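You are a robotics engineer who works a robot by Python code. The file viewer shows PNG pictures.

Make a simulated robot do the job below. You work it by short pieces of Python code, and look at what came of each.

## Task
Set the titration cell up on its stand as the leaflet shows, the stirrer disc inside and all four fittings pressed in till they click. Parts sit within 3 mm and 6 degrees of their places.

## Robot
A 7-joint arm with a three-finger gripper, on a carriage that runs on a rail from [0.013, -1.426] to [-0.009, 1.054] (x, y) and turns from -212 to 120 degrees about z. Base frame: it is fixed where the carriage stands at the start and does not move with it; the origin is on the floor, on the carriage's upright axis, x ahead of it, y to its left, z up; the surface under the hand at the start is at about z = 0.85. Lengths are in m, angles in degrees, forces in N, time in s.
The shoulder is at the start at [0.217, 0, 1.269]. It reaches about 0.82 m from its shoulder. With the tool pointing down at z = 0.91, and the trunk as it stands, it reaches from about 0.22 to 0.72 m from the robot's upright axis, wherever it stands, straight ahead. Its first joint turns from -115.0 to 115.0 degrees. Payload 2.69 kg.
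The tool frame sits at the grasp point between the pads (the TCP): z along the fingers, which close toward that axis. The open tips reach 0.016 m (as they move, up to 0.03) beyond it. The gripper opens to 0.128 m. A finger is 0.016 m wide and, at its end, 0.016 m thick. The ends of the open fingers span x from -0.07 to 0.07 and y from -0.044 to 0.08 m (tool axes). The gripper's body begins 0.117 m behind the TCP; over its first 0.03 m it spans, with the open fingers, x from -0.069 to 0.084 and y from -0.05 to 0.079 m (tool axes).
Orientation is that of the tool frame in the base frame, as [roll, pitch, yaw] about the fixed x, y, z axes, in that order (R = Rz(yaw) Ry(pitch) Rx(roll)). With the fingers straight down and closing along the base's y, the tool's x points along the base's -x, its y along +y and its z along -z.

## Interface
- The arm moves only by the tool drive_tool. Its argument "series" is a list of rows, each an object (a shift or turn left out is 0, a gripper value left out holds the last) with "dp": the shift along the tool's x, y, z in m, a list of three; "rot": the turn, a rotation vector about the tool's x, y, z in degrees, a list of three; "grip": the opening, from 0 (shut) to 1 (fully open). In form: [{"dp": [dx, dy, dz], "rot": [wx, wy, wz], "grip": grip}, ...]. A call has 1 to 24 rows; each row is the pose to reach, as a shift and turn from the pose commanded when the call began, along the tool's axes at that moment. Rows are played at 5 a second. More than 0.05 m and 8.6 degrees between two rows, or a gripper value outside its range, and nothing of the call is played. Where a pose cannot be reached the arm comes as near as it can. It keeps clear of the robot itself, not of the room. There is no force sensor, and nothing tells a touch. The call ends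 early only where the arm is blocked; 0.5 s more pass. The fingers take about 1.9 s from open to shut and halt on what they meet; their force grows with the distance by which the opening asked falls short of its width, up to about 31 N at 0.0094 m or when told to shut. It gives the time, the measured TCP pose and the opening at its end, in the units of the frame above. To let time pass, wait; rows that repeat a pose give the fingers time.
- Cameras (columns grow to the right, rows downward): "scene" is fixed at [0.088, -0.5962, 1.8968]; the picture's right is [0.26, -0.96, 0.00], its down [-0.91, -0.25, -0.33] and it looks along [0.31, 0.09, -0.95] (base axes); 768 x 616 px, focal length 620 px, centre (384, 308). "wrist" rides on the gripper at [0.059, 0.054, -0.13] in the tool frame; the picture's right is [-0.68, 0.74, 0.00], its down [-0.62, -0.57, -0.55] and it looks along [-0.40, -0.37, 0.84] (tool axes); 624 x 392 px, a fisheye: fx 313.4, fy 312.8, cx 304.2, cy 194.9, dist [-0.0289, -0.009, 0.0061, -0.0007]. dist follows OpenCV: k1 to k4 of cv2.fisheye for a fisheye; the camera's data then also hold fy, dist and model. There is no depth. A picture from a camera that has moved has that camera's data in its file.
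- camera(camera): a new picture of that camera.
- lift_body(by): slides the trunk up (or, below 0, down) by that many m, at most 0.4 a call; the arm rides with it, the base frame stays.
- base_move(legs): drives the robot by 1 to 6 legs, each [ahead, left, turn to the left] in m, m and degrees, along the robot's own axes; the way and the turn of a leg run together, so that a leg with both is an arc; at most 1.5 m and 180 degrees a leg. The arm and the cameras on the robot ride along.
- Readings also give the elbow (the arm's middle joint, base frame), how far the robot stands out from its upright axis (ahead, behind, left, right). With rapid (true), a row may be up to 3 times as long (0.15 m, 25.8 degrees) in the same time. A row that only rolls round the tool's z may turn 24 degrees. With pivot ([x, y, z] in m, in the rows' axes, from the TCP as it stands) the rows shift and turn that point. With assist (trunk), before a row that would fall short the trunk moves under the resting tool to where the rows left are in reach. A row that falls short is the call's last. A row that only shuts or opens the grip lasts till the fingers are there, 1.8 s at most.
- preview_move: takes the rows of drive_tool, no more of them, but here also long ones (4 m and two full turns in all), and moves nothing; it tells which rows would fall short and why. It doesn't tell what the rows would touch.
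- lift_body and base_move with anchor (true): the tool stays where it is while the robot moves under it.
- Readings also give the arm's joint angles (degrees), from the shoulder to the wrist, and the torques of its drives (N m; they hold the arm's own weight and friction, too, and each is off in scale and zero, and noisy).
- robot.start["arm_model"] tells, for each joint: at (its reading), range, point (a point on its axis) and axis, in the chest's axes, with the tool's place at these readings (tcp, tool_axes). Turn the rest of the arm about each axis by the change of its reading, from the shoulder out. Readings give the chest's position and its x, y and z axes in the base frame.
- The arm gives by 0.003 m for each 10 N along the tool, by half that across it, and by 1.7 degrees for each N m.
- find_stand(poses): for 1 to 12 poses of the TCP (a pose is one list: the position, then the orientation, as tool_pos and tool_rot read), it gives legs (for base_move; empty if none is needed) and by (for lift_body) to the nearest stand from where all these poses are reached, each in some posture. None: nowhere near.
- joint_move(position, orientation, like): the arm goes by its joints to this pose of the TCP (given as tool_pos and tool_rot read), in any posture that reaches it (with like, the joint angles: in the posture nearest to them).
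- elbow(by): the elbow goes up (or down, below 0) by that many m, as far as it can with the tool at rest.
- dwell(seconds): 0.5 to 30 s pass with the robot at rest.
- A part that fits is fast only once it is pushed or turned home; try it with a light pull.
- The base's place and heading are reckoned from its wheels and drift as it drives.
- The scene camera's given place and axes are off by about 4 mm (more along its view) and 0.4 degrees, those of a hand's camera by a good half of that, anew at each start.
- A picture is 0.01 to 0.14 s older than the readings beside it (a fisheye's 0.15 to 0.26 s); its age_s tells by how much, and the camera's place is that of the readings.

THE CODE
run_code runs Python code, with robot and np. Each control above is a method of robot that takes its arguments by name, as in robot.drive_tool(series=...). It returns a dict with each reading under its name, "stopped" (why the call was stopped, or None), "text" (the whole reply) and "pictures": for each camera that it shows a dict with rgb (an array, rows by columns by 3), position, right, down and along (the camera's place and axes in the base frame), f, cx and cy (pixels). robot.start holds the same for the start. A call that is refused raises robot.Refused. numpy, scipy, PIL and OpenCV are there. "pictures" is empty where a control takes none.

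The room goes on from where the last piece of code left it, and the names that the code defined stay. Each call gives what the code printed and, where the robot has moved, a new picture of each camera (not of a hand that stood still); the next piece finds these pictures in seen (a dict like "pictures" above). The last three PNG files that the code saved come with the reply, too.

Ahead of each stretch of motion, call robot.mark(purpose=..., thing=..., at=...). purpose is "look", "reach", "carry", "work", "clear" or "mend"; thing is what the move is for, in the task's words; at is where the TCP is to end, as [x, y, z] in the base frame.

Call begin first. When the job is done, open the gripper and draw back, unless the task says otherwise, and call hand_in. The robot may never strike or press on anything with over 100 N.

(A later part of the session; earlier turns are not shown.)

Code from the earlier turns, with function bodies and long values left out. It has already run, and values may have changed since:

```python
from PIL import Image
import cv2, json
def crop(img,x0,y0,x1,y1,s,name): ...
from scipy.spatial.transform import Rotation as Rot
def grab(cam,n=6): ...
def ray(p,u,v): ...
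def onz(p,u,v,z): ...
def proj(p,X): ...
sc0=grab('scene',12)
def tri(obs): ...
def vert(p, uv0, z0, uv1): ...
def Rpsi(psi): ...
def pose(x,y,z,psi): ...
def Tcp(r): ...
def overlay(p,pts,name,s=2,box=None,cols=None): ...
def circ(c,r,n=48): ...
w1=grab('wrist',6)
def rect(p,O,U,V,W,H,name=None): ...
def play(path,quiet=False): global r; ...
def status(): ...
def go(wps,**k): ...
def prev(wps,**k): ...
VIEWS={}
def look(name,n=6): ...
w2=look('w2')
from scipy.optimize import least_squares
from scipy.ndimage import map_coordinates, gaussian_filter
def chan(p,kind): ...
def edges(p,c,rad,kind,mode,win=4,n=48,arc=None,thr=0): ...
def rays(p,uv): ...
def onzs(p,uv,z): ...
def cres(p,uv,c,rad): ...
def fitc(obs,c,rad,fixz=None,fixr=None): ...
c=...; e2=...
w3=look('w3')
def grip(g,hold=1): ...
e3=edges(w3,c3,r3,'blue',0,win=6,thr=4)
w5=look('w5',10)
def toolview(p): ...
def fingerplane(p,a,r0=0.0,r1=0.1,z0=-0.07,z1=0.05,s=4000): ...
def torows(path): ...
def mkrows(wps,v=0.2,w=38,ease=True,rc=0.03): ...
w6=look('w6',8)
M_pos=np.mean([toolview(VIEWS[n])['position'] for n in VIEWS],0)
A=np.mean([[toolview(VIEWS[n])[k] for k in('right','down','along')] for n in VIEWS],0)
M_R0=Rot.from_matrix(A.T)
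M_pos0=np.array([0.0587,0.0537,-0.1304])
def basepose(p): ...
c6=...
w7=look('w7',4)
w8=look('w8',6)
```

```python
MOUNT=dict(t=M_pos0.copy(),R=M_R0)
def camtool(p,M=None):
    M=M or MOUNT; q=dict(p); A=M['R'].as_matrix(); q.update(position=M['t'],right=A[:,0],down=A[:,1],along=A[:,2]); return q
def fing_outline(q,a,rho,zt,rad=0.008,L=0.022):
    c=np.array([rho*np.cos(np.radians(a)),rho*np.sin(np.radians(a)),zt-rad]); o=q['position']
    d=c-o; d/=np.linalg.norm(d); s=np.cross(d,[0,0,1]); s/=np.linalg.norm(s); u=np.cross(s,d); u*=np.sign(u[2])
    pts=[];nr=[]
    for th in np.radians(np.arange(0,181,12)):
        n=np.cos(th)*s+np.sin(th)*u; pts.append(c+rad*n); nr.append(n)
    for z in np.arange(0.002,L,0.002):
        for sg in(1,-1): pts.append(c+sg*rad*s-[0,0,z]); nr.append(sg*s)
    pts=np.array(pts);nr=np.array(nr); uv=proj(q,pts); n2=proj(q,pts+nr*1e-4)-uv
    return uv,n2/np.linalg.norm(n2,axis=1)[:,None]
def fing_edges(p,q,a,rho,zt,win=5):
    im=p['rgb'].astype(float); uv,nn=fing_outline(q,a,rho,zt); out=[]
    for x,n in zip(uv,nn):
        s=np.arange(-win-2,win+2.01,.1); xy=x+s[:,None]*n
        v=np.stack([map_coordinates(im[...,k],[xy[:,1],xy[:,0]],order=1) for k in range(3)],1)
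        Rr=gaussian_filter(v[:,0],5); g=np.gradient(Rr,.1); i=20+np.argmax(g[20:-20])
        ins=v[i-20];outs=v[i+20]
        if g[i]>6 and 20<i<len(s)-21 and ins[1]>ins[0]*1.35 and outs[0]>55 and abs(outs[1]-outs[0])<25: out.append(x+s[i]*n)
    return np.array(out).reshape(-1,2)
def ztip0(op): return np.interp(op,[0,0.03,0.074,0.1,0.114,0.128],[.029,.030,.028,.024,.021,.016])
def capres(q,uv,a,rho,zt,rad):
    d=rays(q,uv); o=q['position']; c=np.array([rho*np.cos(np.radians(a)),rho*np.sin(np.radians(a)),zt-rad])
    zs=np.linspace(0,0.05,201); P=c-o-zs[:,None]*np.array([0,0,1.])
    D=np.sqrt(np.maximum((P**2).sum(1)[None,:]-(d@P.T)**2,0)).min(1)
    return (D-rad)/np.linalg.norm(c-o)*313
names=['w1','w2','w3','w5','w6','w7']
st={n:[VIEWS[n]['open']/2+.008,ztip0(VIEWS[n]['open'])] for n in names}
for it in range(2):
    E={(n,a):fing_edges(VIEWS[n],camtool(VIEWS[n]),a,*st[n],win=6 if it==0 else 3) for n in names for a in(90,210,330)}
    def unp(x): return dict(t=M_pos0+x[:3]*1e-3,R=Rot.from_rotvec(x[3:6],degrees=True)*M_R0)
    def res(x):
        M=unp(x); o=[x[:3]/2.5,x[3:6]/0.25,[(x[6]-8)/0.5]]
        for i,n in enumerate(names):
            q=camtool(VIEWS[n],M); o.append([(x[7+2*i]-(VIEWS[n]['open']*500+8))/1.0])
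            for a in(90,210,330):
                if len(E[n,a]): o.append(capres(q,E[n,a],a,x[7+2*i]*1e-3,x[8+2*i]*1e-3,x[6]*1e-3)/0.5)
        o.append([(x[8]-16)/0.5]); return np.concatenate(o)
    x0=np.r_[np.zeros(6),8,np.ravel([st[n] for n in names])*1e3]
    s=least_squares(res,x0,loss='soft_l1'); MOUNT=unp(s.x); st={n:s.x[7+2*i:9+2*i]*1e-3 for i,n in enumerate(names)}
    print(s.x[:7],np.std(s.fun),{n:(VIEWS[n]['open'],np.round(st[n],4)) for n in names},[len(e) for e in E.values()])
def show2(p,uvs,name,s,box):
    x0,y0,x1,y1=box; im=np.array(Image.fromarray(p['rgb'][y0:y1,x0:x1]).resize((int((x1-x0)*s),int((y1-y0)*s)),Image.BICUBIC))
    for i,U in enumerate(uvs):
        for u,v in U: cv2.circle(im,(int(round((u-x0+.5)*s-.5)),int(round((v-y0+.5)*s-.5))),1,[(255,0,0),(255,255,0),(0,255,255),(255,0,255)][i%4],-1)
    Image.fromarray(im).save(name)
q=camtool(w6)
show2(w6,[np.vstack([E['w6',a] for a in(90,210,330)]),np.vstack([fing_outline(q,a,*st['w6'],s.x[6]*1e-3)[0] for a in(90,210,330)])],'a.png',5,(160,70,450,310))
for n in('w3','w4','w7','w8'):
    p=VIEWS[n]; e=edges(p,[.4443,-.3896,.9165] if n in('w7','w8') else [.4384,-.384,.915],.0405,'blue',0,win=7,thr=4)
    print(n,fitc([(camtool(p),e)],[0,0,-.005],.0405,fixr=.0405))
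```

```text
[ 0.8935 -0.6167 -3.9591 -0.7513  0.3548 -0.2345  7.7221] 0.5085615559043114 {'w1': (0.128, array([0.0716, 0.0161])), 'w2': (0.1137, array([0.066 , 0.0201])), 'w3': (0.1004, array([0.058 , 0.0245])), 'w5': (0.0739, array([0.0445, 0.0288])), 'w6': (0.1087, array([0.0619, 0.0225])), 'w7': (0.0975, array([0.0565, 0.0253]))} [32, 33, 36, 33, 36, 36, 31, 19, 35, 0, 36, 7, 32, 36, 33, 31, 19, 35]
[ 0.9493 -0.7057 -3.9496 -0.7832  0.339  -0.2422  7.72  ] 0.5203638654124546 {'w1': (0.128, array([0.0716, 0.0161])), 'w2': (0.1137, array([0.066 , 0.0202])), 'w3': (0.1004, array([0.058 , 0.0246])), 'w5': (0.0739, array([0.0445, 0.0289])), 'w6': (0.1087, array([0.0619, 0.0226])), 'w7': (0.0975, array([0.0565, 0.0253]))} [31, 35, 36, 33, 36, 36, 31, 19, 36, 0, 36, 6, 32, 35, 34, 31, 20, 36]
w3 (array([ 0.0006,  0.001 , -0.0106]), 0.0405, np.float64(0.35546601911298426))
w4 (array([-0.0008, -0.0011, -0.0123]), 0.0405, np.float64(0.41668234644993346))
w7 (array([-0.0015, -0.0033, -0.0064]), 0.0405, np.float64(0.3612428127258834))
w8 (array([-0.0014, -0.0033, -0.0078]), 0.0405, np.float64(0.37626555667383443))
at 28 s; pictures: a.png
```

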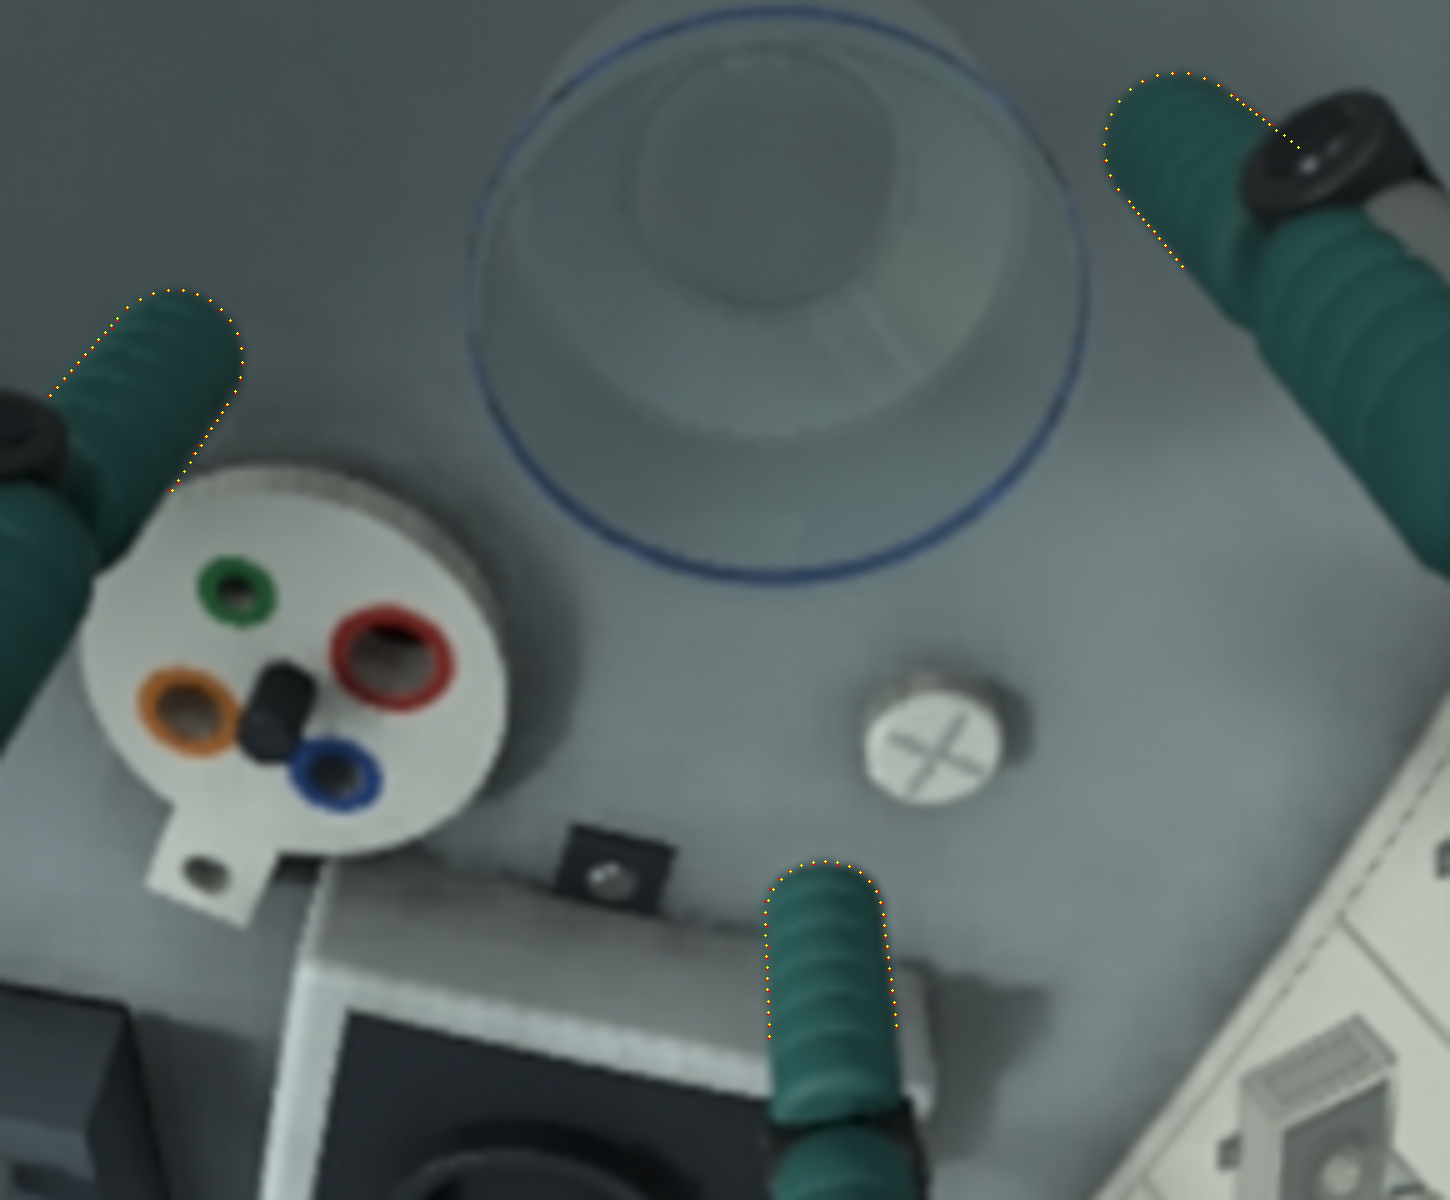

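```python
def camat(p,t,R,M):
    q=dict(p); A=(R*M['R']).as_matrix(); q.update(position=t+R.apply(M['t']),right=A[:,0],down=A[:,1],along=A[:,2]); return q
M0=dict(t=M_pos0,R=M_R0)
def V(n,M=M0): return camat(VIEWS[n],*basepose(VIEWS[n]),M)
zl=0.866
for nm,uv,kind,rad in(('red',(231.5,206),'red',.011),('green',(202,193),'green',.007),('blue',(221,227.5),'blue',.009),('orange',(193,215.5),'orange',.010)):
    c0=onz(V('w2'),*uv,zl); obs=[]
    for n in('w2','w3','w6','w7','w8'):
        p=V(n); cc=c0
        for it in range(2):
            e=edges(p,cc,rad,kind,-1,win=4 if it==0 else 2.5,thr=4,n=32)
            if len(e)<8: break
            cc,rr,sd=fitc([(p,e)],cc,rad,fixz=zl)
        print(nm,n,cc,round(rr,4),round(sd,2),len(e))
```

```text
red w2 [ 0.4038 -0.4961  0.866 ] 0.0123 0.14 32
red w3 [ 0.4043 -0.4947  0.866 ] 0.0121 0.17 32
red w6 [ 0.4037 -0.4919  0.866 ] 0.0122 0.1 32
red w7 [ 0.4043 -0.4947  0.866 ] 0.0122 0.12 32
red w8 [ 0.4037 -0.4962  0.866 ] 0.0123 0.19 32
green w2 [ 0.3722 -0.49    0.866 ] 0.0078 0.13 32
green w3 [ 0.373  -0.4886  0.866 ] 0.0076 0.22 32
green w6 [ 0.372  -0.4858  0.866 ] 0.0078 0.1 32
green w7 [ 0.373  -0.4885  0.866 ] 0.0077 0.24 32
green w8 [ 0.3701 -0.4892  0.866 ] 0.0099 0.14 0
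blue w2 [ 0.3977 -0.5277  0.866 ] 0.0099 0.23 32
blue w3 [ 0.3983 -0.5262  0.866 ] 0.0098 0.38 32
blue w6 [ 0.3976 -0.5235  0.866 ] 0.0099 0.16 32
blue w7 [ 0.3982 -0.5261  0.866 ] 0.0098 0.3 32
blue w8 [ 0.3977 -0.5279  0.866 ] 0.0098 0.33 32
orange w2 [ 0.366  -0.5216  0.866 ] 0.0111 0.2 32
orange w3 [ 0.3669 -0.52    0.866 ] 0.011 0.31 32
orange w6 [ 0.3659 -0.5175  0.866 ] 0.0111 0.19 32
orange w7 [ 0.3667 -0.5199  0.866 ] 0.011 0.41 32
orange w8 [ 0.3668 -0.5218  0.866 ] 0.0105 1.55 32
at 28 s; pictures: none, as the robot has not moved
```

```python
def settle(path,n=2): return path+[path[-1]]*n
def go(wps,rest=0,quiet=False,**k): return play(settle(mkrows(wps,**k),rest),quiet)
MF=MOUNT
def vessel_in_tool(p,c0=(0,0,-.008),Rb=.040):
    q=camtool(p,MF); cc=np.array(c0,float)
    for it in range(2):
        # 'circ' edges work in the tool frame as well
        e=edges(q,cc,Rb,'blue',0,win=7 if it==0 else 4,thr=4); cc,_,sd=fitc([(q,e)],cc,Rb,fixr=Rb)
    return cc,sd
print([ (n,vessel_in_tool(VIEWS[n])) for n in('w4','w8')])
grip(0.70)
go([([0.4437,-0.3864,0.911],None,None)],v=0.03,rest=2)
w9=look('w9',4); print(vessel_in_tool(w9))
```

```text
[('w4', (array([-0.0001, -0.0005, -0.0138]), np.float64(0.3931402689830497))), ('w8', (array([-0.0007, -0.0026, -0.0094]), np.float64(0.340142949189818)))]
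t 30.6 cmd [ 0.4445 -0.3838  0.912 ] meas-cmd mm [-0.7 -1.2 -0.9] rot err [0.05 0.09 0.  ] open 0.0892 q [-43.3, 56.5, 53.9, 129.5, 1.7, -3.8, 17.2] tq [-0.72, -0.2, -11.98, 0.3, -0.07, 0.06, 0.09] chest [0.0044, -0.4304, 1.2849]
t 31.3 cmd [ 0.4437 -0.3864  0.911 ] meas-cmd mm [-2.2 -0.6 -0.5] rot err [0.05 0.09 0.  ] open 0.0892 q [-43.2, 56.8, 54.1, 129.7, 1.5, -4.2, 17.1] tq [-0.46, -0.44, -11.93, 0.04, 0.11, 0.03, -0.05] chest [0.0044, -0.4304, 1.2849]
(array([-0.0005,  0.0006, -0.0105]), np.float64(0.37274327690224396))
at 31 s; pictures: scene, wrist
```

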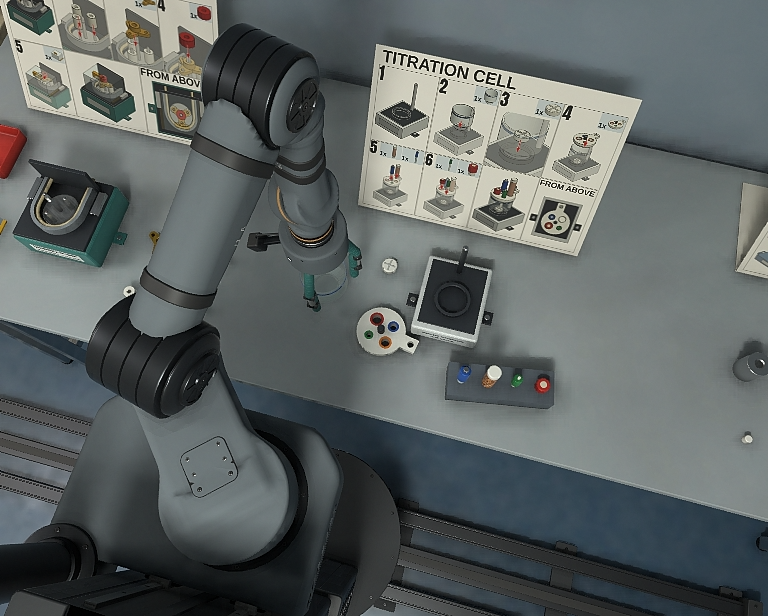

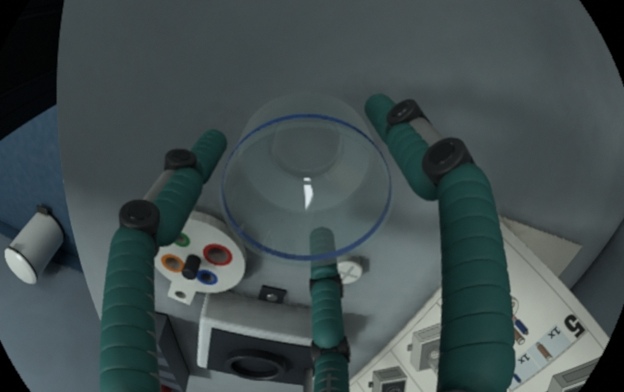

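```python
grip(0.5)
w10=look('w10',3); print(vessel_in_tool(w10))
robot.mark(purpose="carry",thing="titration vessel",at=[0.4625,-0.614,0.951])
go([([0.4437,-0.3864,0.926],None,None)],v=0.06,rest=1)
w11=look('w11',3); print(vessel_in_tool(w11))
crop(w11['rgb'],150,60,480,320,4,'a.png')
```

```text
t 32.3 cmd [ 0.4437 -0.3864  0.911 ] meas-cmd mm [-2.2 -0.5 -0.3] rot err [0.05 0.09 0.  ] open 0.0791 q [-43.1, 56.8, 54.0, 129.7, 1.7, -4.2, 17.0] tq [-0.88, -0.13, -12.05, 0.28, -0.14, 0.13, -0.04] chest [0.0043, -0.4304, 1.2849]
(array([-0.0007, -0.0006, -0.0102]), np.float64(0.37212103263193325))
t 33.5 cmd [ 0.4437 -0.3864  0.926 ] meas-cmd mm [-1.2 -0.9 -0.6] rot err [0.05 0.09 0.  ] open 0.0791 q [-42.9, 56.2, 50.7, 131.1, 1.5, -2.0, 16.4] tq [-0.32, -0.17, -11.96, -0.39, 0.01, 0.03, 0.0] chest [0.0044, -0.4303, 1.2849]
(array([-0.0007, -0.0007, -0.0102]), np.float64(0.34982900711129306))
at 33 s; pictures: scene, wrist, a.png
```

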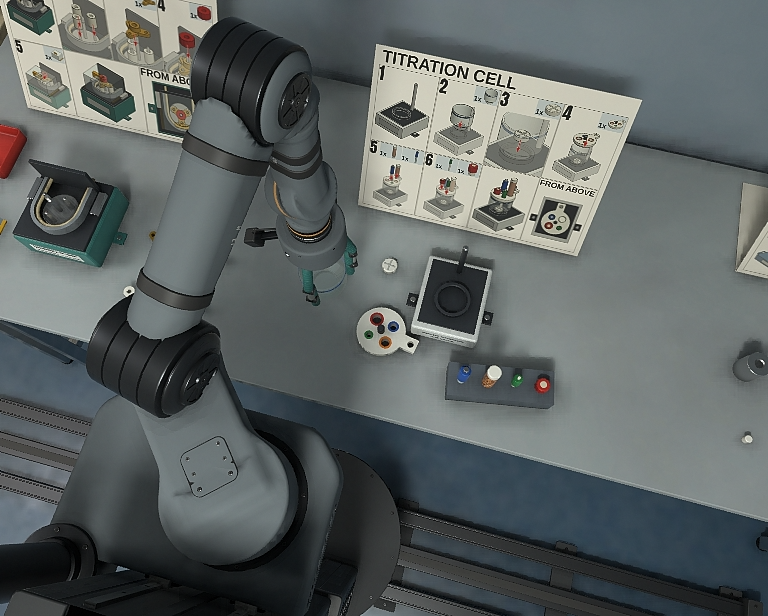

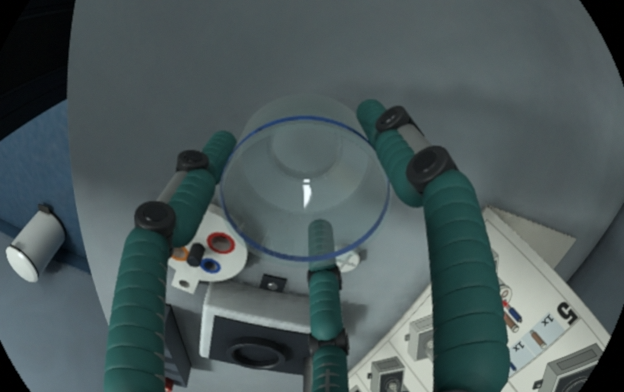

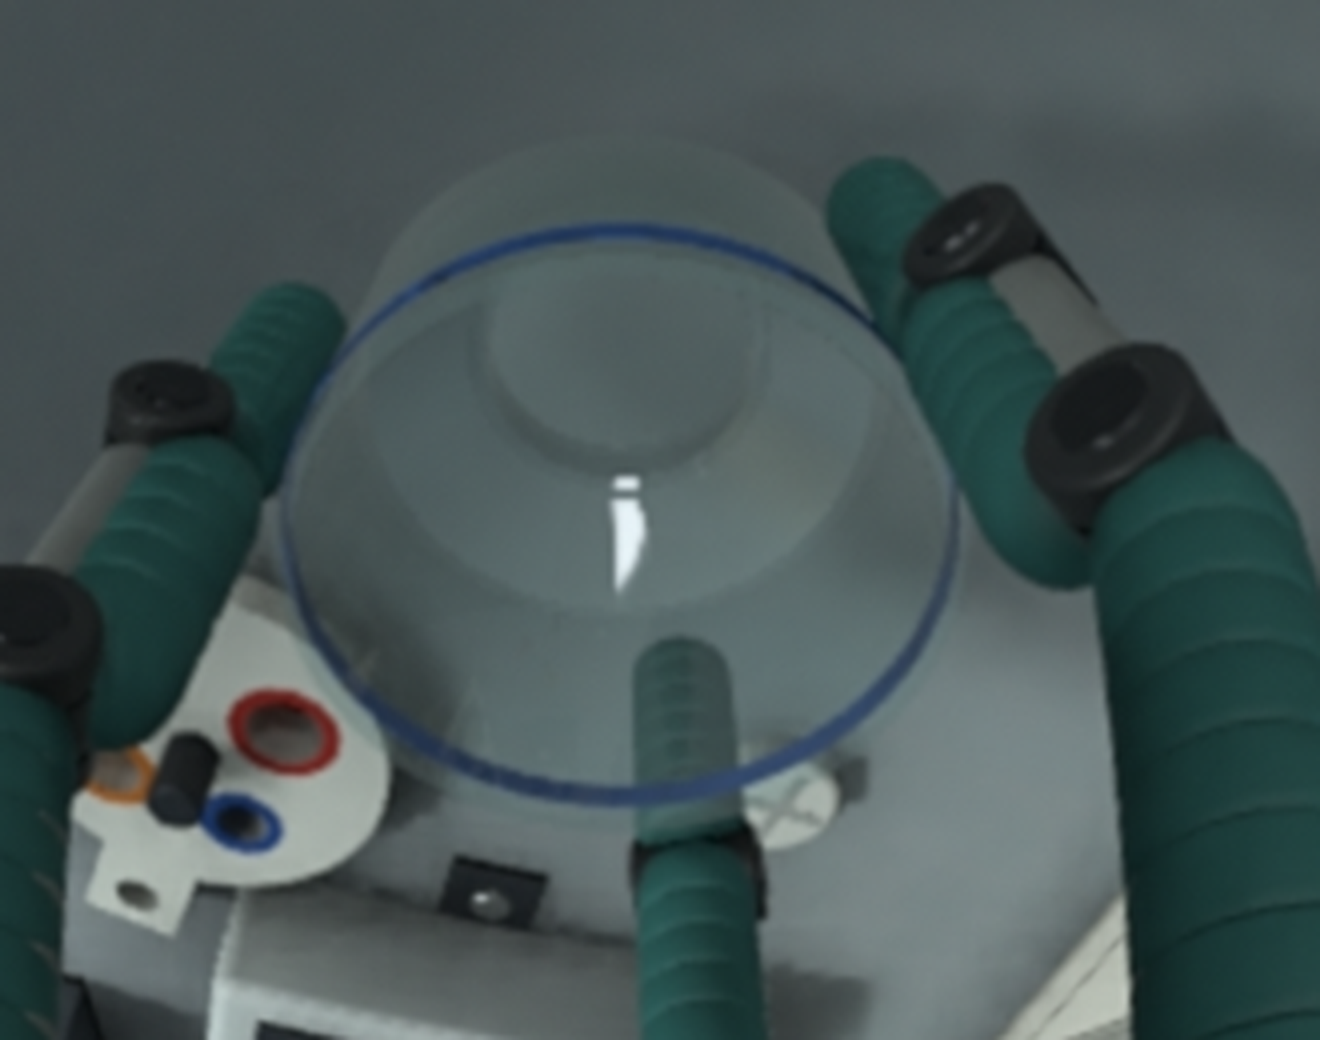

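```python
go([([0.4437,-0.3875,0.988],None,None),([0.458,-0.595,0.995],None,None),([0.4615,-0.614,0.978],None,None,0.08)],v=0.15,rest=2)
w12=look('w12',10); print(vessel_in_tool(w12))
crop(w12['rgb'],180,10,450,290,4.5,'a.png')
```

```text
t 36.5 cmd [ 0.4615 -0.614   0.978 ] meas-cmd mm [ 0.9 -0.5 -0.2] rot err [0.05 0.09 0.  ] open 0.0791 q [-10.8, 52.0, 43.2, 119.7, -5.3, 19.8, -15.7] tq [-1.36, 0.04, -13.14, -1.68, -0.06, -0.01, -0.02] chest [0.0045, -0.4305, 1.2849]
(array([-0.0007, -0.0007, -0.0102]), np.float64(0.4824859421470938))
at 37 s; pictures: scene, wrist, a.png
```

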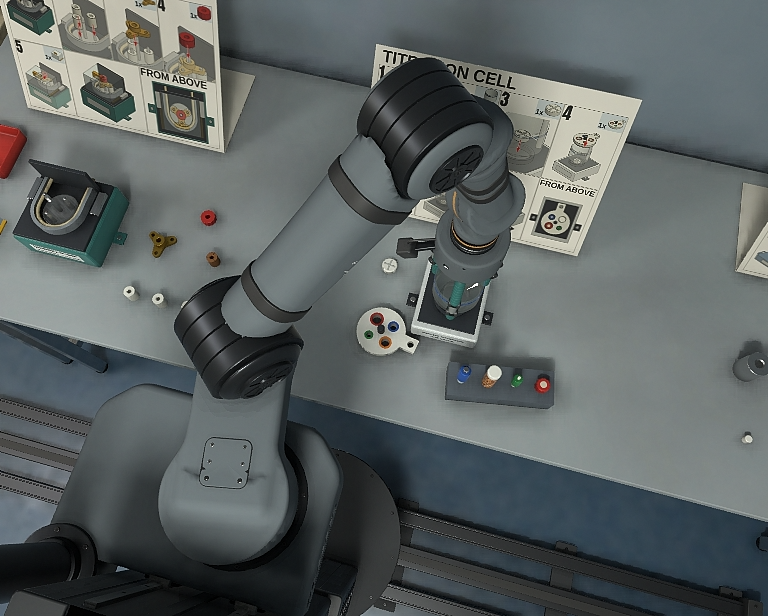

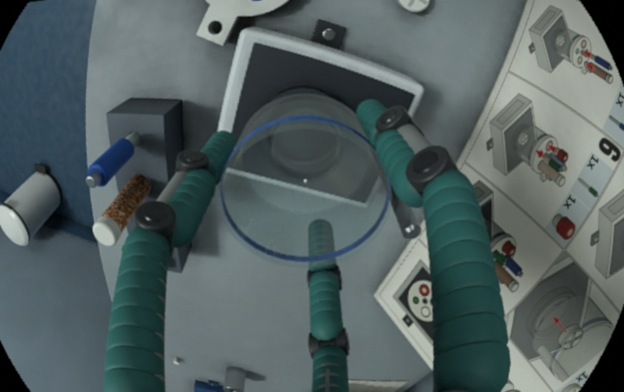

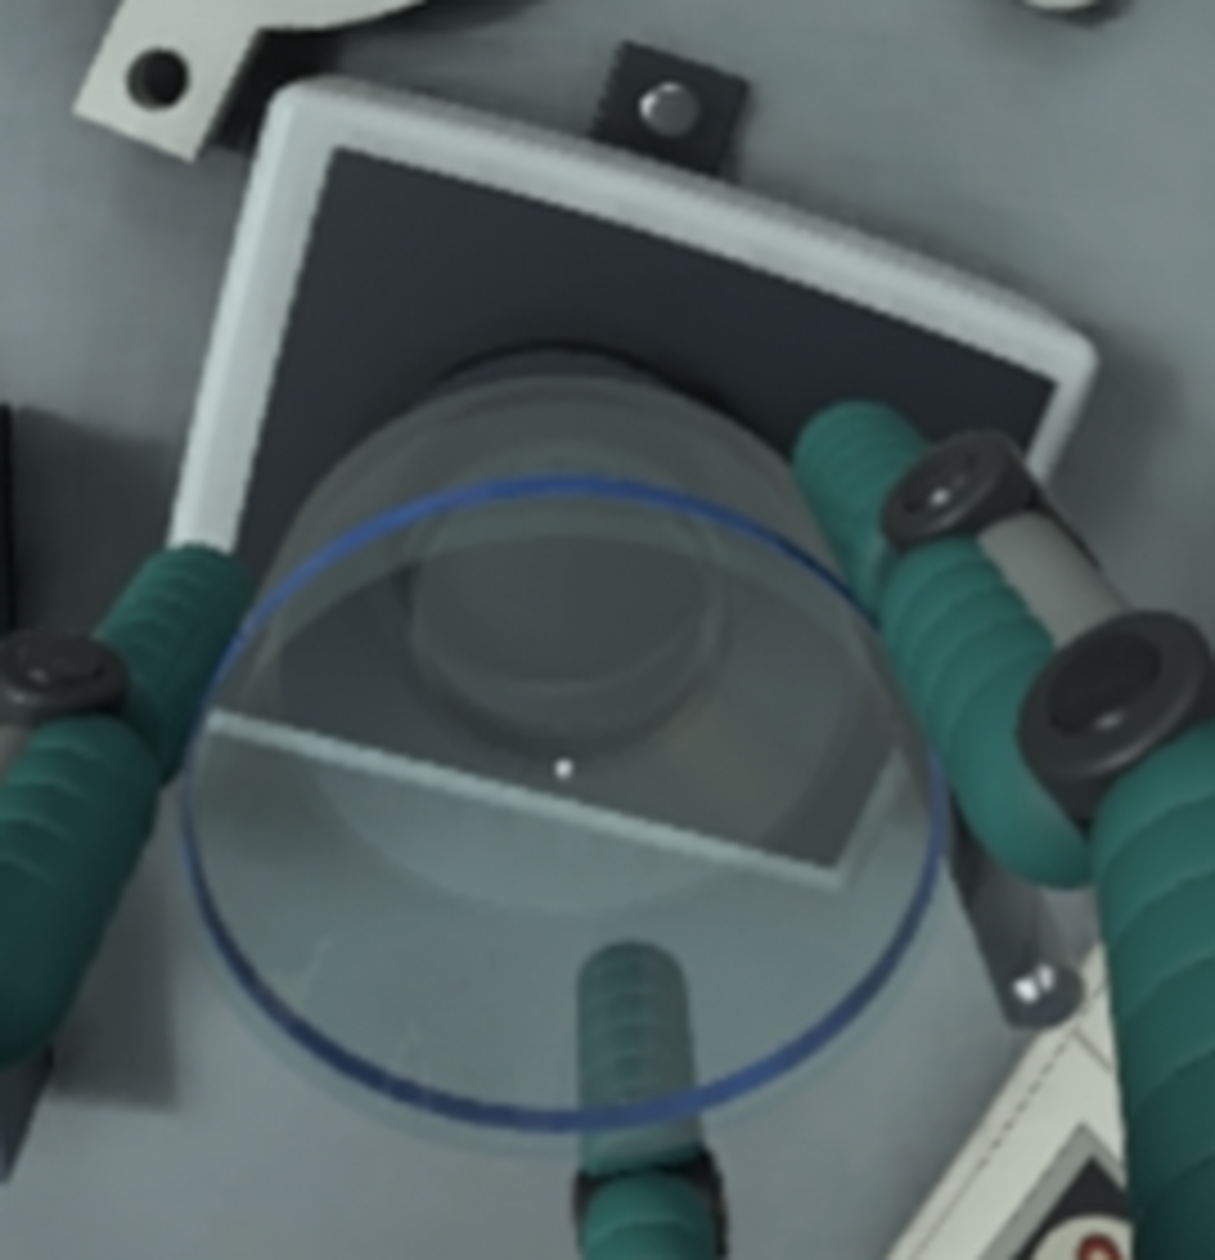

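```python
def line_edges(p,A,B,kind,inside,sign,win=4,n=24,thr=8):
    I=chan(p,kind); out=[]
    for f in np.linspace(.06,.94,n):
        X=A+f*(B-A); q=proj(p,X)[0]; tg=proj(p,X+(B-A)*.01)[0]-q; tg/=np.linalg.norm(tg); nn=np.array([tg[1],-tg[0]])
        if nn@(proj(p,X+(X-inside)*.02)[0]-q)<0: nn=-nn
        s=np.arange(-win-2,win+2.01,.1); xy=q+s[:,None]*nn
        if xy.min()<1 or xy[:,0].max()>I.shape[1]-2 or xy[:,1].max()>I.shape[0]-2: continue
        v=gaussian_filter(np.mean([map_coordinates(I,[xy[:,1]+k*tg[1],xy[:,0]+k*tg[0]],order=1) for k in(-1,0,1)],0),5)
        g=sign*np.gradient(v,.1); i=20+np.argmax(g[20:-20])
        if g[i]>thr and 20<i<len(s)-21 and v[i-20]<75 and v[i+12]>95: out.append(q+s[i]*nn)
    return np.array(out).reshape(-1,2)
def plate_corners(x):
    cx,cy,z,a,b,yaw=x; c,s=np.cos(yaw),np.sin(yaw)
    return [np.array([cx+c*u*a-s*v*b,cy+s*u*a+c*v*b,z]) for u,v in((1,1),(-1,1),(-1,-1),(1,-1))]
def lres(p,uv,A,B):
    o=p['position']; n=np.cross(A-o,B-o); n/=np.linalg.norm(n); return rays(p,uv)@n*p['f']
cs=[tri([(w1,130+484/7-.5,66/7-.5),(w12,180+334/4.5-.5,10+146/4.5-.5)])[0],tri([(w1,130+905/7-.5,452/7-.5),(w12,180+1056/4.5-.5,10+383/4.5-.5)])[0],tri([(w1,130+580/7-.5,786/7-.5),(w12,180+830/4.5-.5,10+868/4.5-.5)])[0]]
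print(cs)
OBJ={'plate':np.array([(cs[0][0]+cs[2][0])/2,(cs[0][1]+cs[2][1])/2,np.mean([c[2] for c in cs]),np.linalg.norm(cs[1]-cs[0])/2,np.linalg.norm(cs[2]-cs[1])/2,0.0]),
 'red':np.array([.4038,-.4961,.866,.0122]),'green':np.array([.3722,-.49,.866,.0078]),'blue':np.array([.3977,-.5277,.866,.0099]),'orange':np.array([.366,-.5216,.866,.0111]),
 'disc':np.array([.5134,-.4902,.858,.0135]),'ringo':np.array([.4625,-.615,.9,.030]),'ringi':np.array([.4625,-.615,.9,.0245])}
print(OBJ['plate'])
VIEWS['sc']=sc0
POSE={}   # per-view correction
def cam(n):
    p=VIEWS[n]; d=POSE.get(n,np.zeros(6))
    if 'cmd' not in p:
        q=dict(p); dR=Rot.from_rotvec(d[3:],degrees=True); q['position']=p['position']+d[:3]*1e-3
        for k in('right','down','along'): q[k]=dR.apply(p[k])
        return q
    t,R=toolpose(n); return camat(p,t,R,MOUNT)
def toolpose(n):
    p=VIEWS[n]; d=POSE.get(n,np.zeros(6))
    if 'bp' not in p: p['bp']=basepose(p)
    t,R=p['bp']; return t+d[:3]*1e-3,Rot.from_rotvec(d[3:],degrees=True)*R
MOUNT=dict(M0)
OBS={}
KIND={'red':('red',-1,4),'green':('green',-1,3),'blue':('blue',-1,4),'orange':('orange',-1,4),'disc':('R',-1,8),'ringo':('gray',-1,1.0),'ringi':('gray',1,1.0)}
def detect(n,o,win=4,arc=None):
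    p=cam(n); x=OBJ[o]
    if o=='plate':
        C=plate_corners(x)
        for i in range(4):
            e=line_edges(p,C[i],C[(i+1)%4],'gray',np.r_[x[:3]],1,win=win)
            if len(e)>4: OBS[n,o,i]=e
            else: OBS.pop((n,o,i),None)
    else:
        k,m,th=KIND[o]; e=edges(p,x[:3],x[3],k,m,win=win,thr=th,n=32,arc=arc)
        if len(e)>8: OBS[n,o,0]=e
        else: OBS.pop((n,o,0),None)
LOOSE={'w3','w5','w6','w7'}
PLAN={'sc':['plate','red','green','blue','orange','disc'],'w1':['plate','disc','ringo','ringi'],'w2':['plate','red','green','blue','orange','disc'],'w3':['plate','red','green','blue','orange'],'w4':['plate','red','blue'],'w5':['plate','ringo','ringi'],'w6':['plate','red','green','blue','orange','disc'],'w7':['plate','red','green','blue','orange'],'w8':['plate','red','blue'],'w9':['plate','red','blue'],'w11':['plate','red','blue'],'w12':['plate']}
for n in PLAN:
    for o in PLAN[n]: detect(n,o,5)
def showobs(n,name,s=3,box=(130,0,480,392)):
    p=cam(n); md=[]
    for (m,o,i) in OBS:
        if m==n:
            x=OBJ[o]
            if o=='plate': C=plate_corners(x); md.append(proj(p,np.linspace(C[i],C[(i+1)%4],30)))
            else: md.append(proj(p,circ(x[:3],x[3],32)))
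    show2(p,[np.vstack([e for k,e in OBS.items() if k[0]==n]),np.vstack(md)],name,s,box)
showobs('w5','a.png',4,(180,0,480,240));showobs('w2','b.png',4,(160,150,400,360));showobs('w1','c.png',6,(130,0,320,130))
```

```text
[array([ 0.4105, -0.5672,  0.8856]), array([ 0.5316, -0.5661,  0.8904]), array([ 0.532 , -0.6662,  0.8905])]
[ 0.4713 -0.6167  0.8888  0.0606  0.0501  0.    ]
at 37 s; pictures: a.png, b.png, c.png
```

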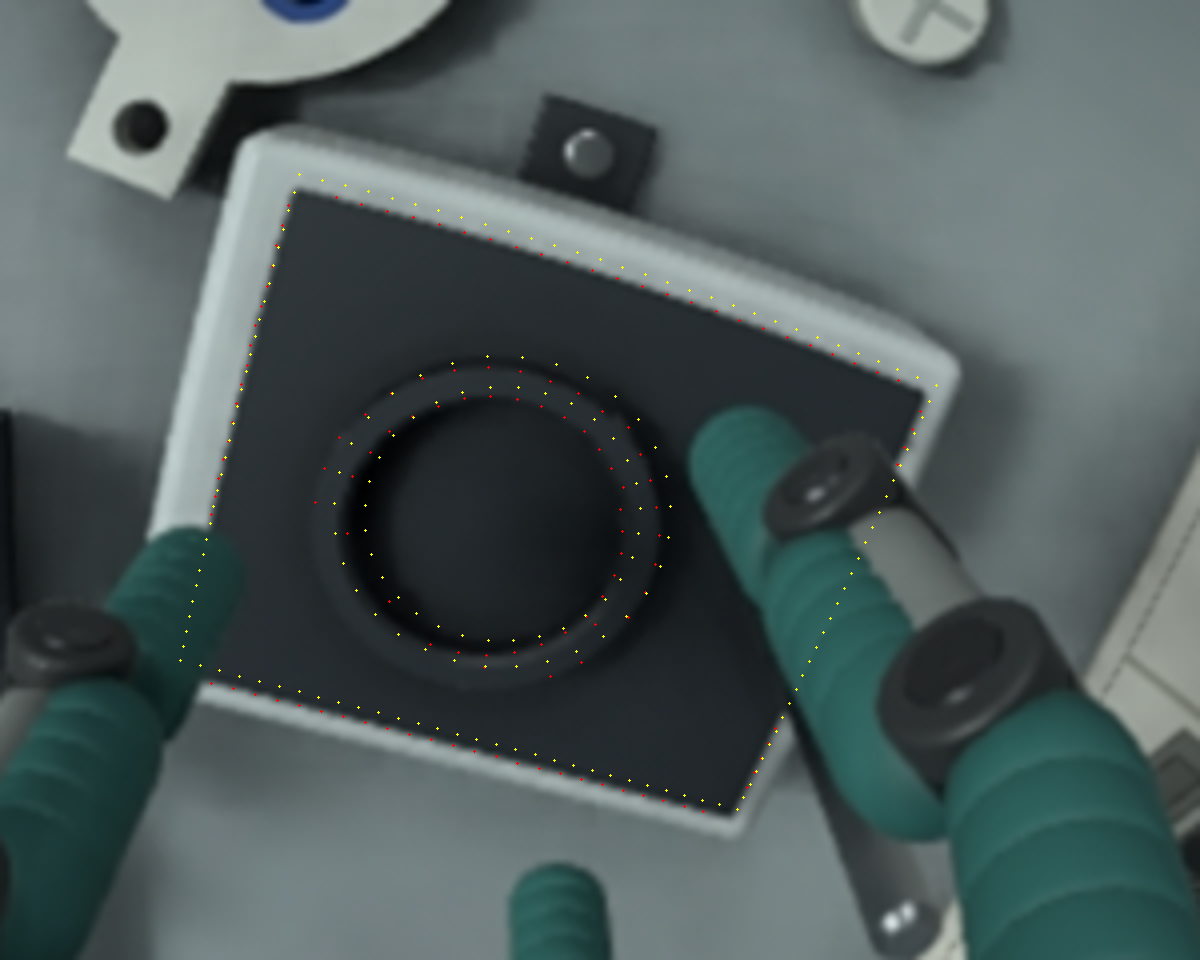

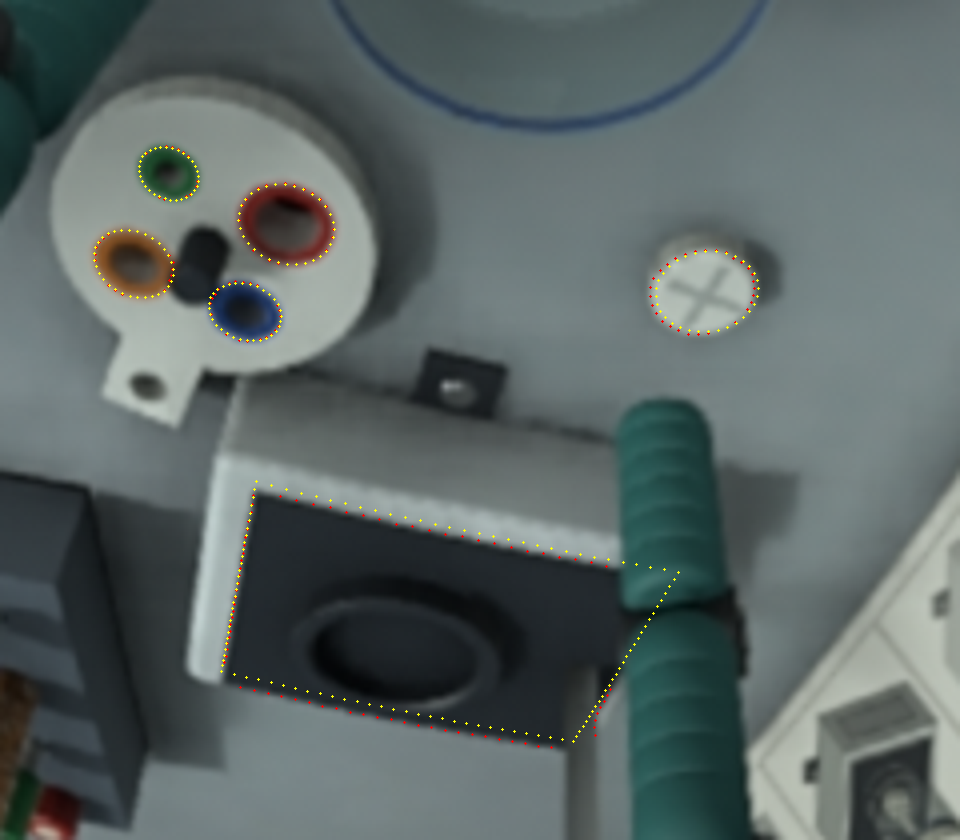

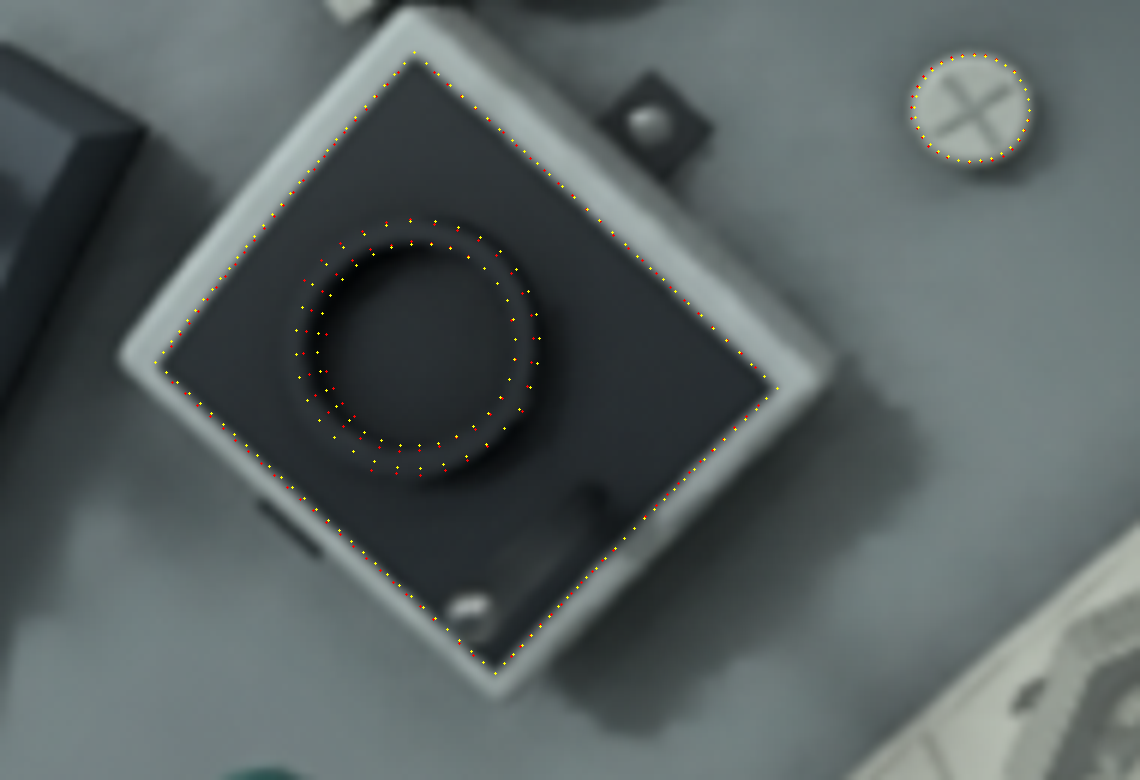

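```python
from scipy.sparse import lil_matrix
FE=E; FST={n:np.array(st[n])*1e3 for n in st}; FRAD=[7.75]
MX=np.zeros(6)
def setmount(x):
    global MOUNT,MX
    MX=np.array(x); MOUNT=dict(t=M_pos0+MX[:3]*1e-3,R=Rot.from_rotvec(MX[3:6],degrees=True)*M_R0)
EXTRA=[]  # extra residual blocks: (deps, fn)
def obsres(n,o,i,e,p=None):
    p=p or cam(n); x=OBJ[o]
    if o=='plate':
        C=plate_corners(x); return lres(p,e,C[i],C[(i+1)%4])
    if len(x)==3: return (proj(p,x)[0]-e[0])*2
    return cres(p,e,x[:3],x[3])
def BA(fix_mount=False,views=None,objs=None,verbose=True,fw=1.2):
    views=views or sorted({k[0] for k in OBS}); objs=objs if objs is not None else sorted({k[1] for k in OBS})
    blocks=[('m',6)]+[('v'+n,6) for n in views]+[('o'+o,len(OBJ[o])) for o in objs]+[('f'+n,2) for n in FST]+[('r',1)]
    idx={};k=0
    for b,l in blocks: idx[b]=np.arange(k,k+l);k+=l
    x0=np.zeros(k); x0[idx['m']]=MX; m0=MX.copy()
    for n in views: x0[idx['v'+n]]=POSE.get(n,np.zeros(6))
    for o in objs: x0[idx['o'+o]]=OBJ[o]*1e3
    for n in FST: x0[idx['f'+n]]=FST[n]
    x0[idx['r']]=FRAD
    def put(x):
        setmount(m0 if fix_mount else x[idx['m']])
        for n in views: POSE[n]=x[idx['v'+n]].copy()
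        for o in objs: OBJ[o]=x[idx['o'+o]]*1e-3
        for n in FST: FST[n]=x[idx['f'+n]].copy()
        FRAD[0]=x[idx['r']][0]
    def terms(x):
        put(x); T=[(['m'],x[idx['m']]/np.array([2.5]*3+[.25]*3)),(['r'],(x[idx['r']]-8)/.5)]
        C={}
        for n in views:
            sg=[4,4,6,.4,.4,.4] if 'cmd' not in VIEWS[n] else ([3,3,3,.2,.2,.2] if n in LOOSE else [.7,.7,.7,.1,.1,.1])
            T.append((['v'+n],POSE[n]/sg))
        for (n,o,i),e in OBS.items():
            if n not in views and o not in objs: continue
            if n not in C: C[n]=cam(n)
            rr=obsres(n,o,i,e,C[n]); sg=WT.get(o,0.3)*max(1,np.sqrt(len(e)/6))
            rr=np.sign(rr)*np.sqrt(2*(np.sqrt(1+(rr/0.4)**2)-1))*0.4
            T.append((['m','v'+n,'o'+o],rr/sg))
        if not fix_mount:
          for n in FST:
            q=camtool(VIEWS[n],MOUNT); T.append((['f'+n],[(FST[n][0]-(VIEWS[n]['open']*500+8))/1.0]))
            for a in(90,210,330):
                if len(FE[n,a]): T.append((['m','f'+n,'r'],capres(q,FE[n,a],a,FST[n][0]*1e-3,FST[n][1]*1e-3,FRAD[0]*1e-3)/fw))
          T.append((['fw1'],[(FST['w1'][1]-16)/2]))
        for dep,fn in EXTRA: T.append((dep,np.atleast_1d(fn())))
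        return T
    T=terms(x0); N=sum(len(t[1]) for t in T); Sp=lil_matrix((N,k),dtype=int); j=0
    for dep,v in T:
        for d in dep:
            if d in idx: Sp[j:j+len(v),idx[d]]=1
        j+=len(v)
    from scipy.optimize._numdiff import approx_derivative, group_columns
    f=lambda x:np.concatenate([t[1] for t in terms(x)]); grp=group_columns(Sp); x=x0.copy()
    for it in range(8):
        f0=f(x); J=approx_derivative(f,x,method='2-point',abs_step=1e-3,f0=f0,sparsity=(Sp,grp)).toarray()
        H=J.T@J+1e-4*np.eye(k); dx=-np.linalg.solve(H,J.T@f0); a=1
        while a>.01 and (f(x+a*dx)**2).sum()>(f0**2).sum(): a/=2
        x=x+a*dx
        if np.abs(a*dx).max()<0.01: break
    ff=f(x); sd=np.sqrt(np.diag(np.linalg.inv(H)))
    if verbose:
        print('cost',(ff**2).sum().round(1),'N',N,'mount',MX,'sd',sd[idx['m']])
        for n in views: print(' ',n,np.round(POSE[n],2))
        for o in objs: print(' ',o,OBJ[o],'sd',np.round(sd[idx['o'+o]],1))
WT={'ringo':0.6,'ringi':0.8,'disc':0.4}
EXTRA.append((['ored','ogreen','oblue','oorange'],lambda:np.array([OBJ[a][2]-OBJ['red'][2] for a in('green','blue','orange')])/1e-4))
EXTRA.append((['oringo','oringi'],lambda:(OBJ['ringo'][:3]-OBJ['ringi'][:3])/1e-4))
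import time; t0=time.time()
BA(verbose=False)
for n in PLAN:
    for o in PLAN[n]: detect(n,o,2.5)
BA(); print(time.time()-t0)
showobs('w5','a.png',4,(180,0,480,240))
print({n:np.round(FST[n],1) for n in FST},FRAD)
```

```text
cost 350.1 N 2623 mount [ 0.3279 -0.8124 -1.3503 -0.7387  0.4242 -0.1857] sd [0.4233 0.3829 1.6191 0.0751 0.0696 0.051 ]
  sc [-2.85 -1.07  8.63  0.19  0.24 -0.07]
  w1 [ 1.44  0.02  0.08 -0.04 -0.14  0.05]
  w11 [-0.21 -0.24  0.22  0.04  0.01 -0.04]
  w12 [ 0.34  0.87 -2.03 -0.02  0.02  0.03]
  w2 [-0.24 -0.38  0.49 -0.03 -0.   -0.01]
  w3 [-0.42  0.85  3.27  0.29  0.07 -0.05]
  w4 [-0.69  0.01  0.13  0.12  0.02 -0.04]
  w5 [ 0.8   4.27  1.13 -0.14 -0.01  0.02]
  w6 [ 0.1  -4.83 -0.47 -0.1   0.04 -0.09]
  w7 [-0.51  0.68  3.01  0.25  0.07 -0.  ]
  w8 [-0.17 -0.05  0.45  0.04 -0.01 -0.03]
  w9 [-0.31 -0.18  0.23  0.07 -0.01 -0.03]
  blue [ 0.3977 -0.5235  0.8664  0.0097] sd [0.4 0.8 1.8 0.1]
  disc [ 0.5113 -0.4862  0.8592  0.0137] sd [0.5 0.7 1.8 0.1]
  green [ 0.3721 -0.4865  0.8665  0.0077] sd [0.4 0.7 1.8 0.1]
  orange [ 0.3661 -0.5176  0.8664  0.0109] sd [0.4 0.8 1.8 0.1]
  plate [ 0.471  -0.6118  0.8915  0.06    0.0499  0.0086] sd [0.4 0.8 1.7 0.1 0.1 1.4]
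  red [ 0.4036 -0.4926  0.8664  0.0121] sd [0.4 0.7 1.8 0.1]
  ringi [ 0.4609 -0.6121  0.9012  0.0254] sd [0.5 1.1 2.6 0.4]
  ringo [ 0.4609 -0.6121  0.9013  0.031 ] sd [0.5 1.1 2.6 0.3]
31.62053632736206
{'w1': array([71.2, 17.9]), 'w2': array([65.6, 21.9]), 'w3': array([57.7, 26.4]), 'w5': array([44.3, 30.7]), 'w6': array([61.6, 24.4]), 'w7': array([56.2, 27.1])} [np.float64(7.672847046546308)]
at 37 s; pictures: a.png
```

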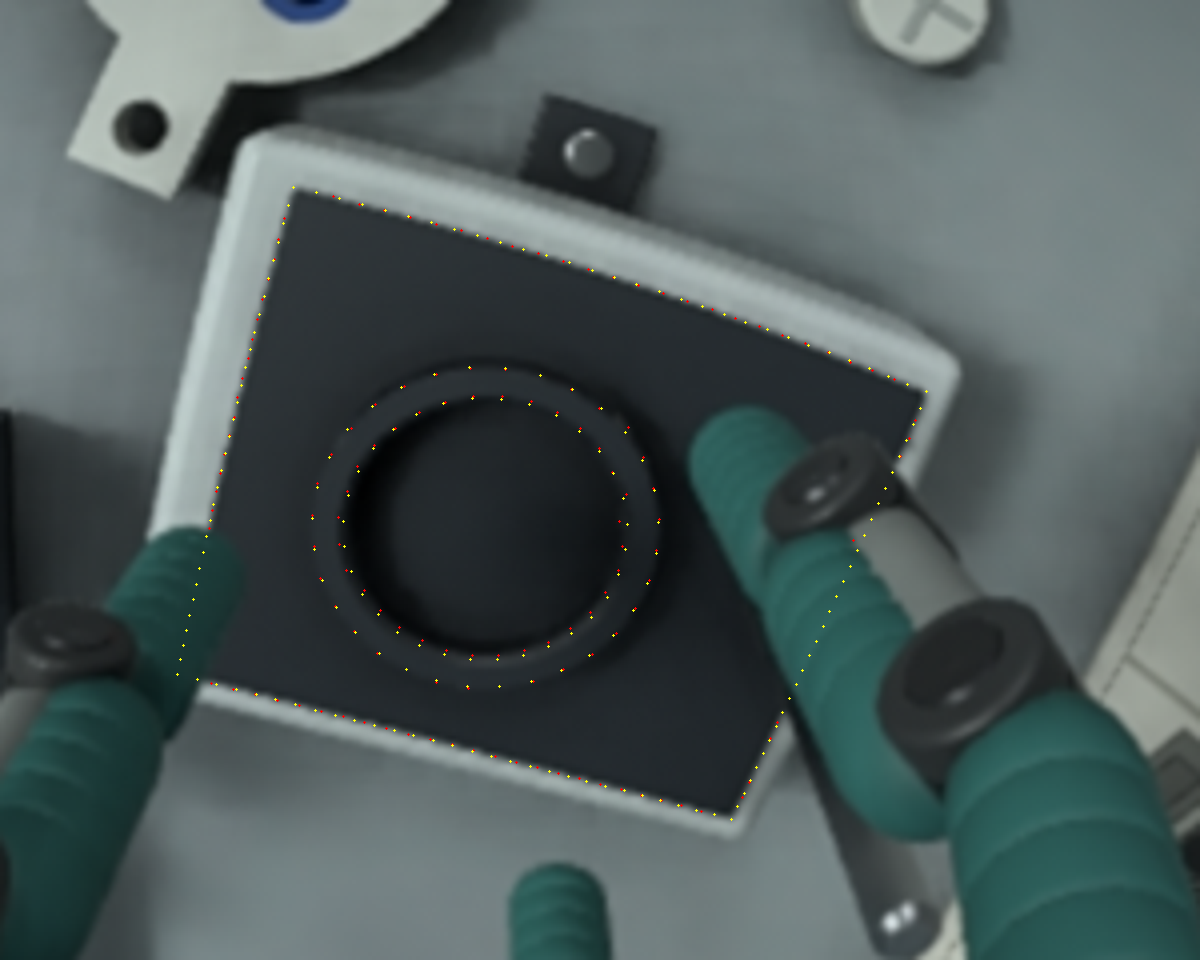

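```python
import copy
SAVE=copy.deepcopy((OBJ,POSE,MX,FST))
FT=[0.0,0.0] # radial tilt (deg), taper (mm per 20 mm)
def capres(q,uv,a,rho,zt,rad):
    d=rays(q,uv); o=q['position']; e=np.array([np.cos(np.radians(a)),np.sin(np.radians(a)),0]); c=rho*e+[0,0,zt-rad]
    tl,tp=OBJ.get('ft',np.zeros(2))*1e3
    zs=np.linspace(0,0.04,161); P=c-o-zs[:,None]*(np.array([0,0,1.])-e*np.radians(tl))
    D=(np.sqrt(np.maximum((P**2).sum(1)[None,:]-(d@P.T)**2,0))-zs*tp/20).min(1)
    return (D-rad)/np.linalg.norm(c-o)*313
OBJ['ft']=np.zeros(2)
import inspect
_BA=BA
def BA2(**k):
    # fingers with free tilt and taper
    global EXTRA
    keep=list(EXTRA)
    for n in FST:
        for a in(90,210,330):
            if len(FE[n,a]): EXTRA.append((['m','f'+n,'r','oft'],(lambda n=n,a=a:capres(camtool(VIEWS[n],MOUNT),FE[n,a],a,FST[n][0]*1e-3,FST[n][1]*1e-3,FRAD[0]*1e-3)/1.2)))
    EXTRA.append((['oft'],lambda:OBJ['ft']*1e3/np.array([3,1])))
    objs=k.pop('objs',None) or sorted({k_[1] for k_ in OBS})
    try: BA(fw=1e4,objs=objs+['ft'],**k)
    finally: EXTRA=keep
BA2()
print({n:np.round(FST[n],1) for n in FST},FRAD)
MF=MOUNT
print(vessel_in_tool(w12,Rb=.040),vessel_in_tool(w12,Rb=.0395))
```

```text
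cost 345.2 N 3148 mount [ 0.4287 -0.6952 -1.3469 -0.7219  0.4113 -0.1809] sd [0.4265 0.3875 1.6192 0.0757 0.0699 0.0513]
  sc [-2.87 -1.02  8.78  0.19  0.24 -0.07]
  w1 [ 1.43  0.07  0.12 -0.03 -0.13  0.05]
  w11 [-0.2  -0.25  0.2   0.04  0.01 -0.04]
  w12 [ 0.33  0.88 -1.97 -0.02  0.02  0.03]
  w2 [-0.24 -0.38  0.47 -0.03 -0.   -0.01]
  w3 [-0.42  0.83  3.26  0.3   0.07 -0.05]
  w4 [-0.69 -0.01  0.11  0.12  0.02 -0.04]
  w5 [ 0.79  4.28  1.18 -0.14 -0.01  0.02]
  w6 [ 0.11 -4.83 -0.48 -0.09  0.04 -0.09]
  w7 [-0.5   0.66  3.    0.25  0.07 -0.  ]
  w8 [-0.16 -0.07  0.44  0.05 -0.01 -0.03]
  w9 [-0.31 -0.2   0.21  0.08 -0.   -0.03]
  blue [ 0.3976 -0.5234  0.8664  0.0097] sd [0.4 0.8 1.8 0.1]
  disc [ 0.5113 -0.4861  0.8593  0.0137] sd [0.5 0.7 1.8 0.1]
  green [ 0.3721 -0.4864  0.8665  0.0077] sd [0.4 0.7 1.8 0.1]
  orange [ 0.3661 -0.5175  0.8664  0.0109] sd [0.4 0.8 1.8 0.1]
  plate [ 0.471  -0.6117  0.8915  0.06    0.05    0.0085] sd [0.4 0.8 1.7 0.1 0.1 1.4]
  red [ 0.4035 -0.4925  0.8665  0.0121] sd [0.4 0.7 1.8 0.1]
  ringi [ 0.4608 -0.612   0.9013  0.0254] sd [0.5 1.1 2.6 0.4]
  ringo [ 0.4608 -0.6121  0.9013  0.031 ] sd [0.5 1.1 2.6 0.3]
  ft [ 0.0007 -0.0001] sd [0.3 0.1]
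{'w1': array([71.2, 17.9]), 'w2': array([65.6, 21.9]), 'w3': array([57.7, 26.4]), 'w5': array([44.4, 30.8]), 'w6': array([61.6, 24.4]), 'w7': array([56.2, 27.1])} [np.float64(7.716264293639721)]
(array([-0.001 , -0.0009, -0.0076]), np.float64(0.6632574746542498)) (array([-0.0003, -0.0003, -0.0091]), np.float64(0.47881069770711837))
at 37 s; pictures: none, as the robot has not moved
```

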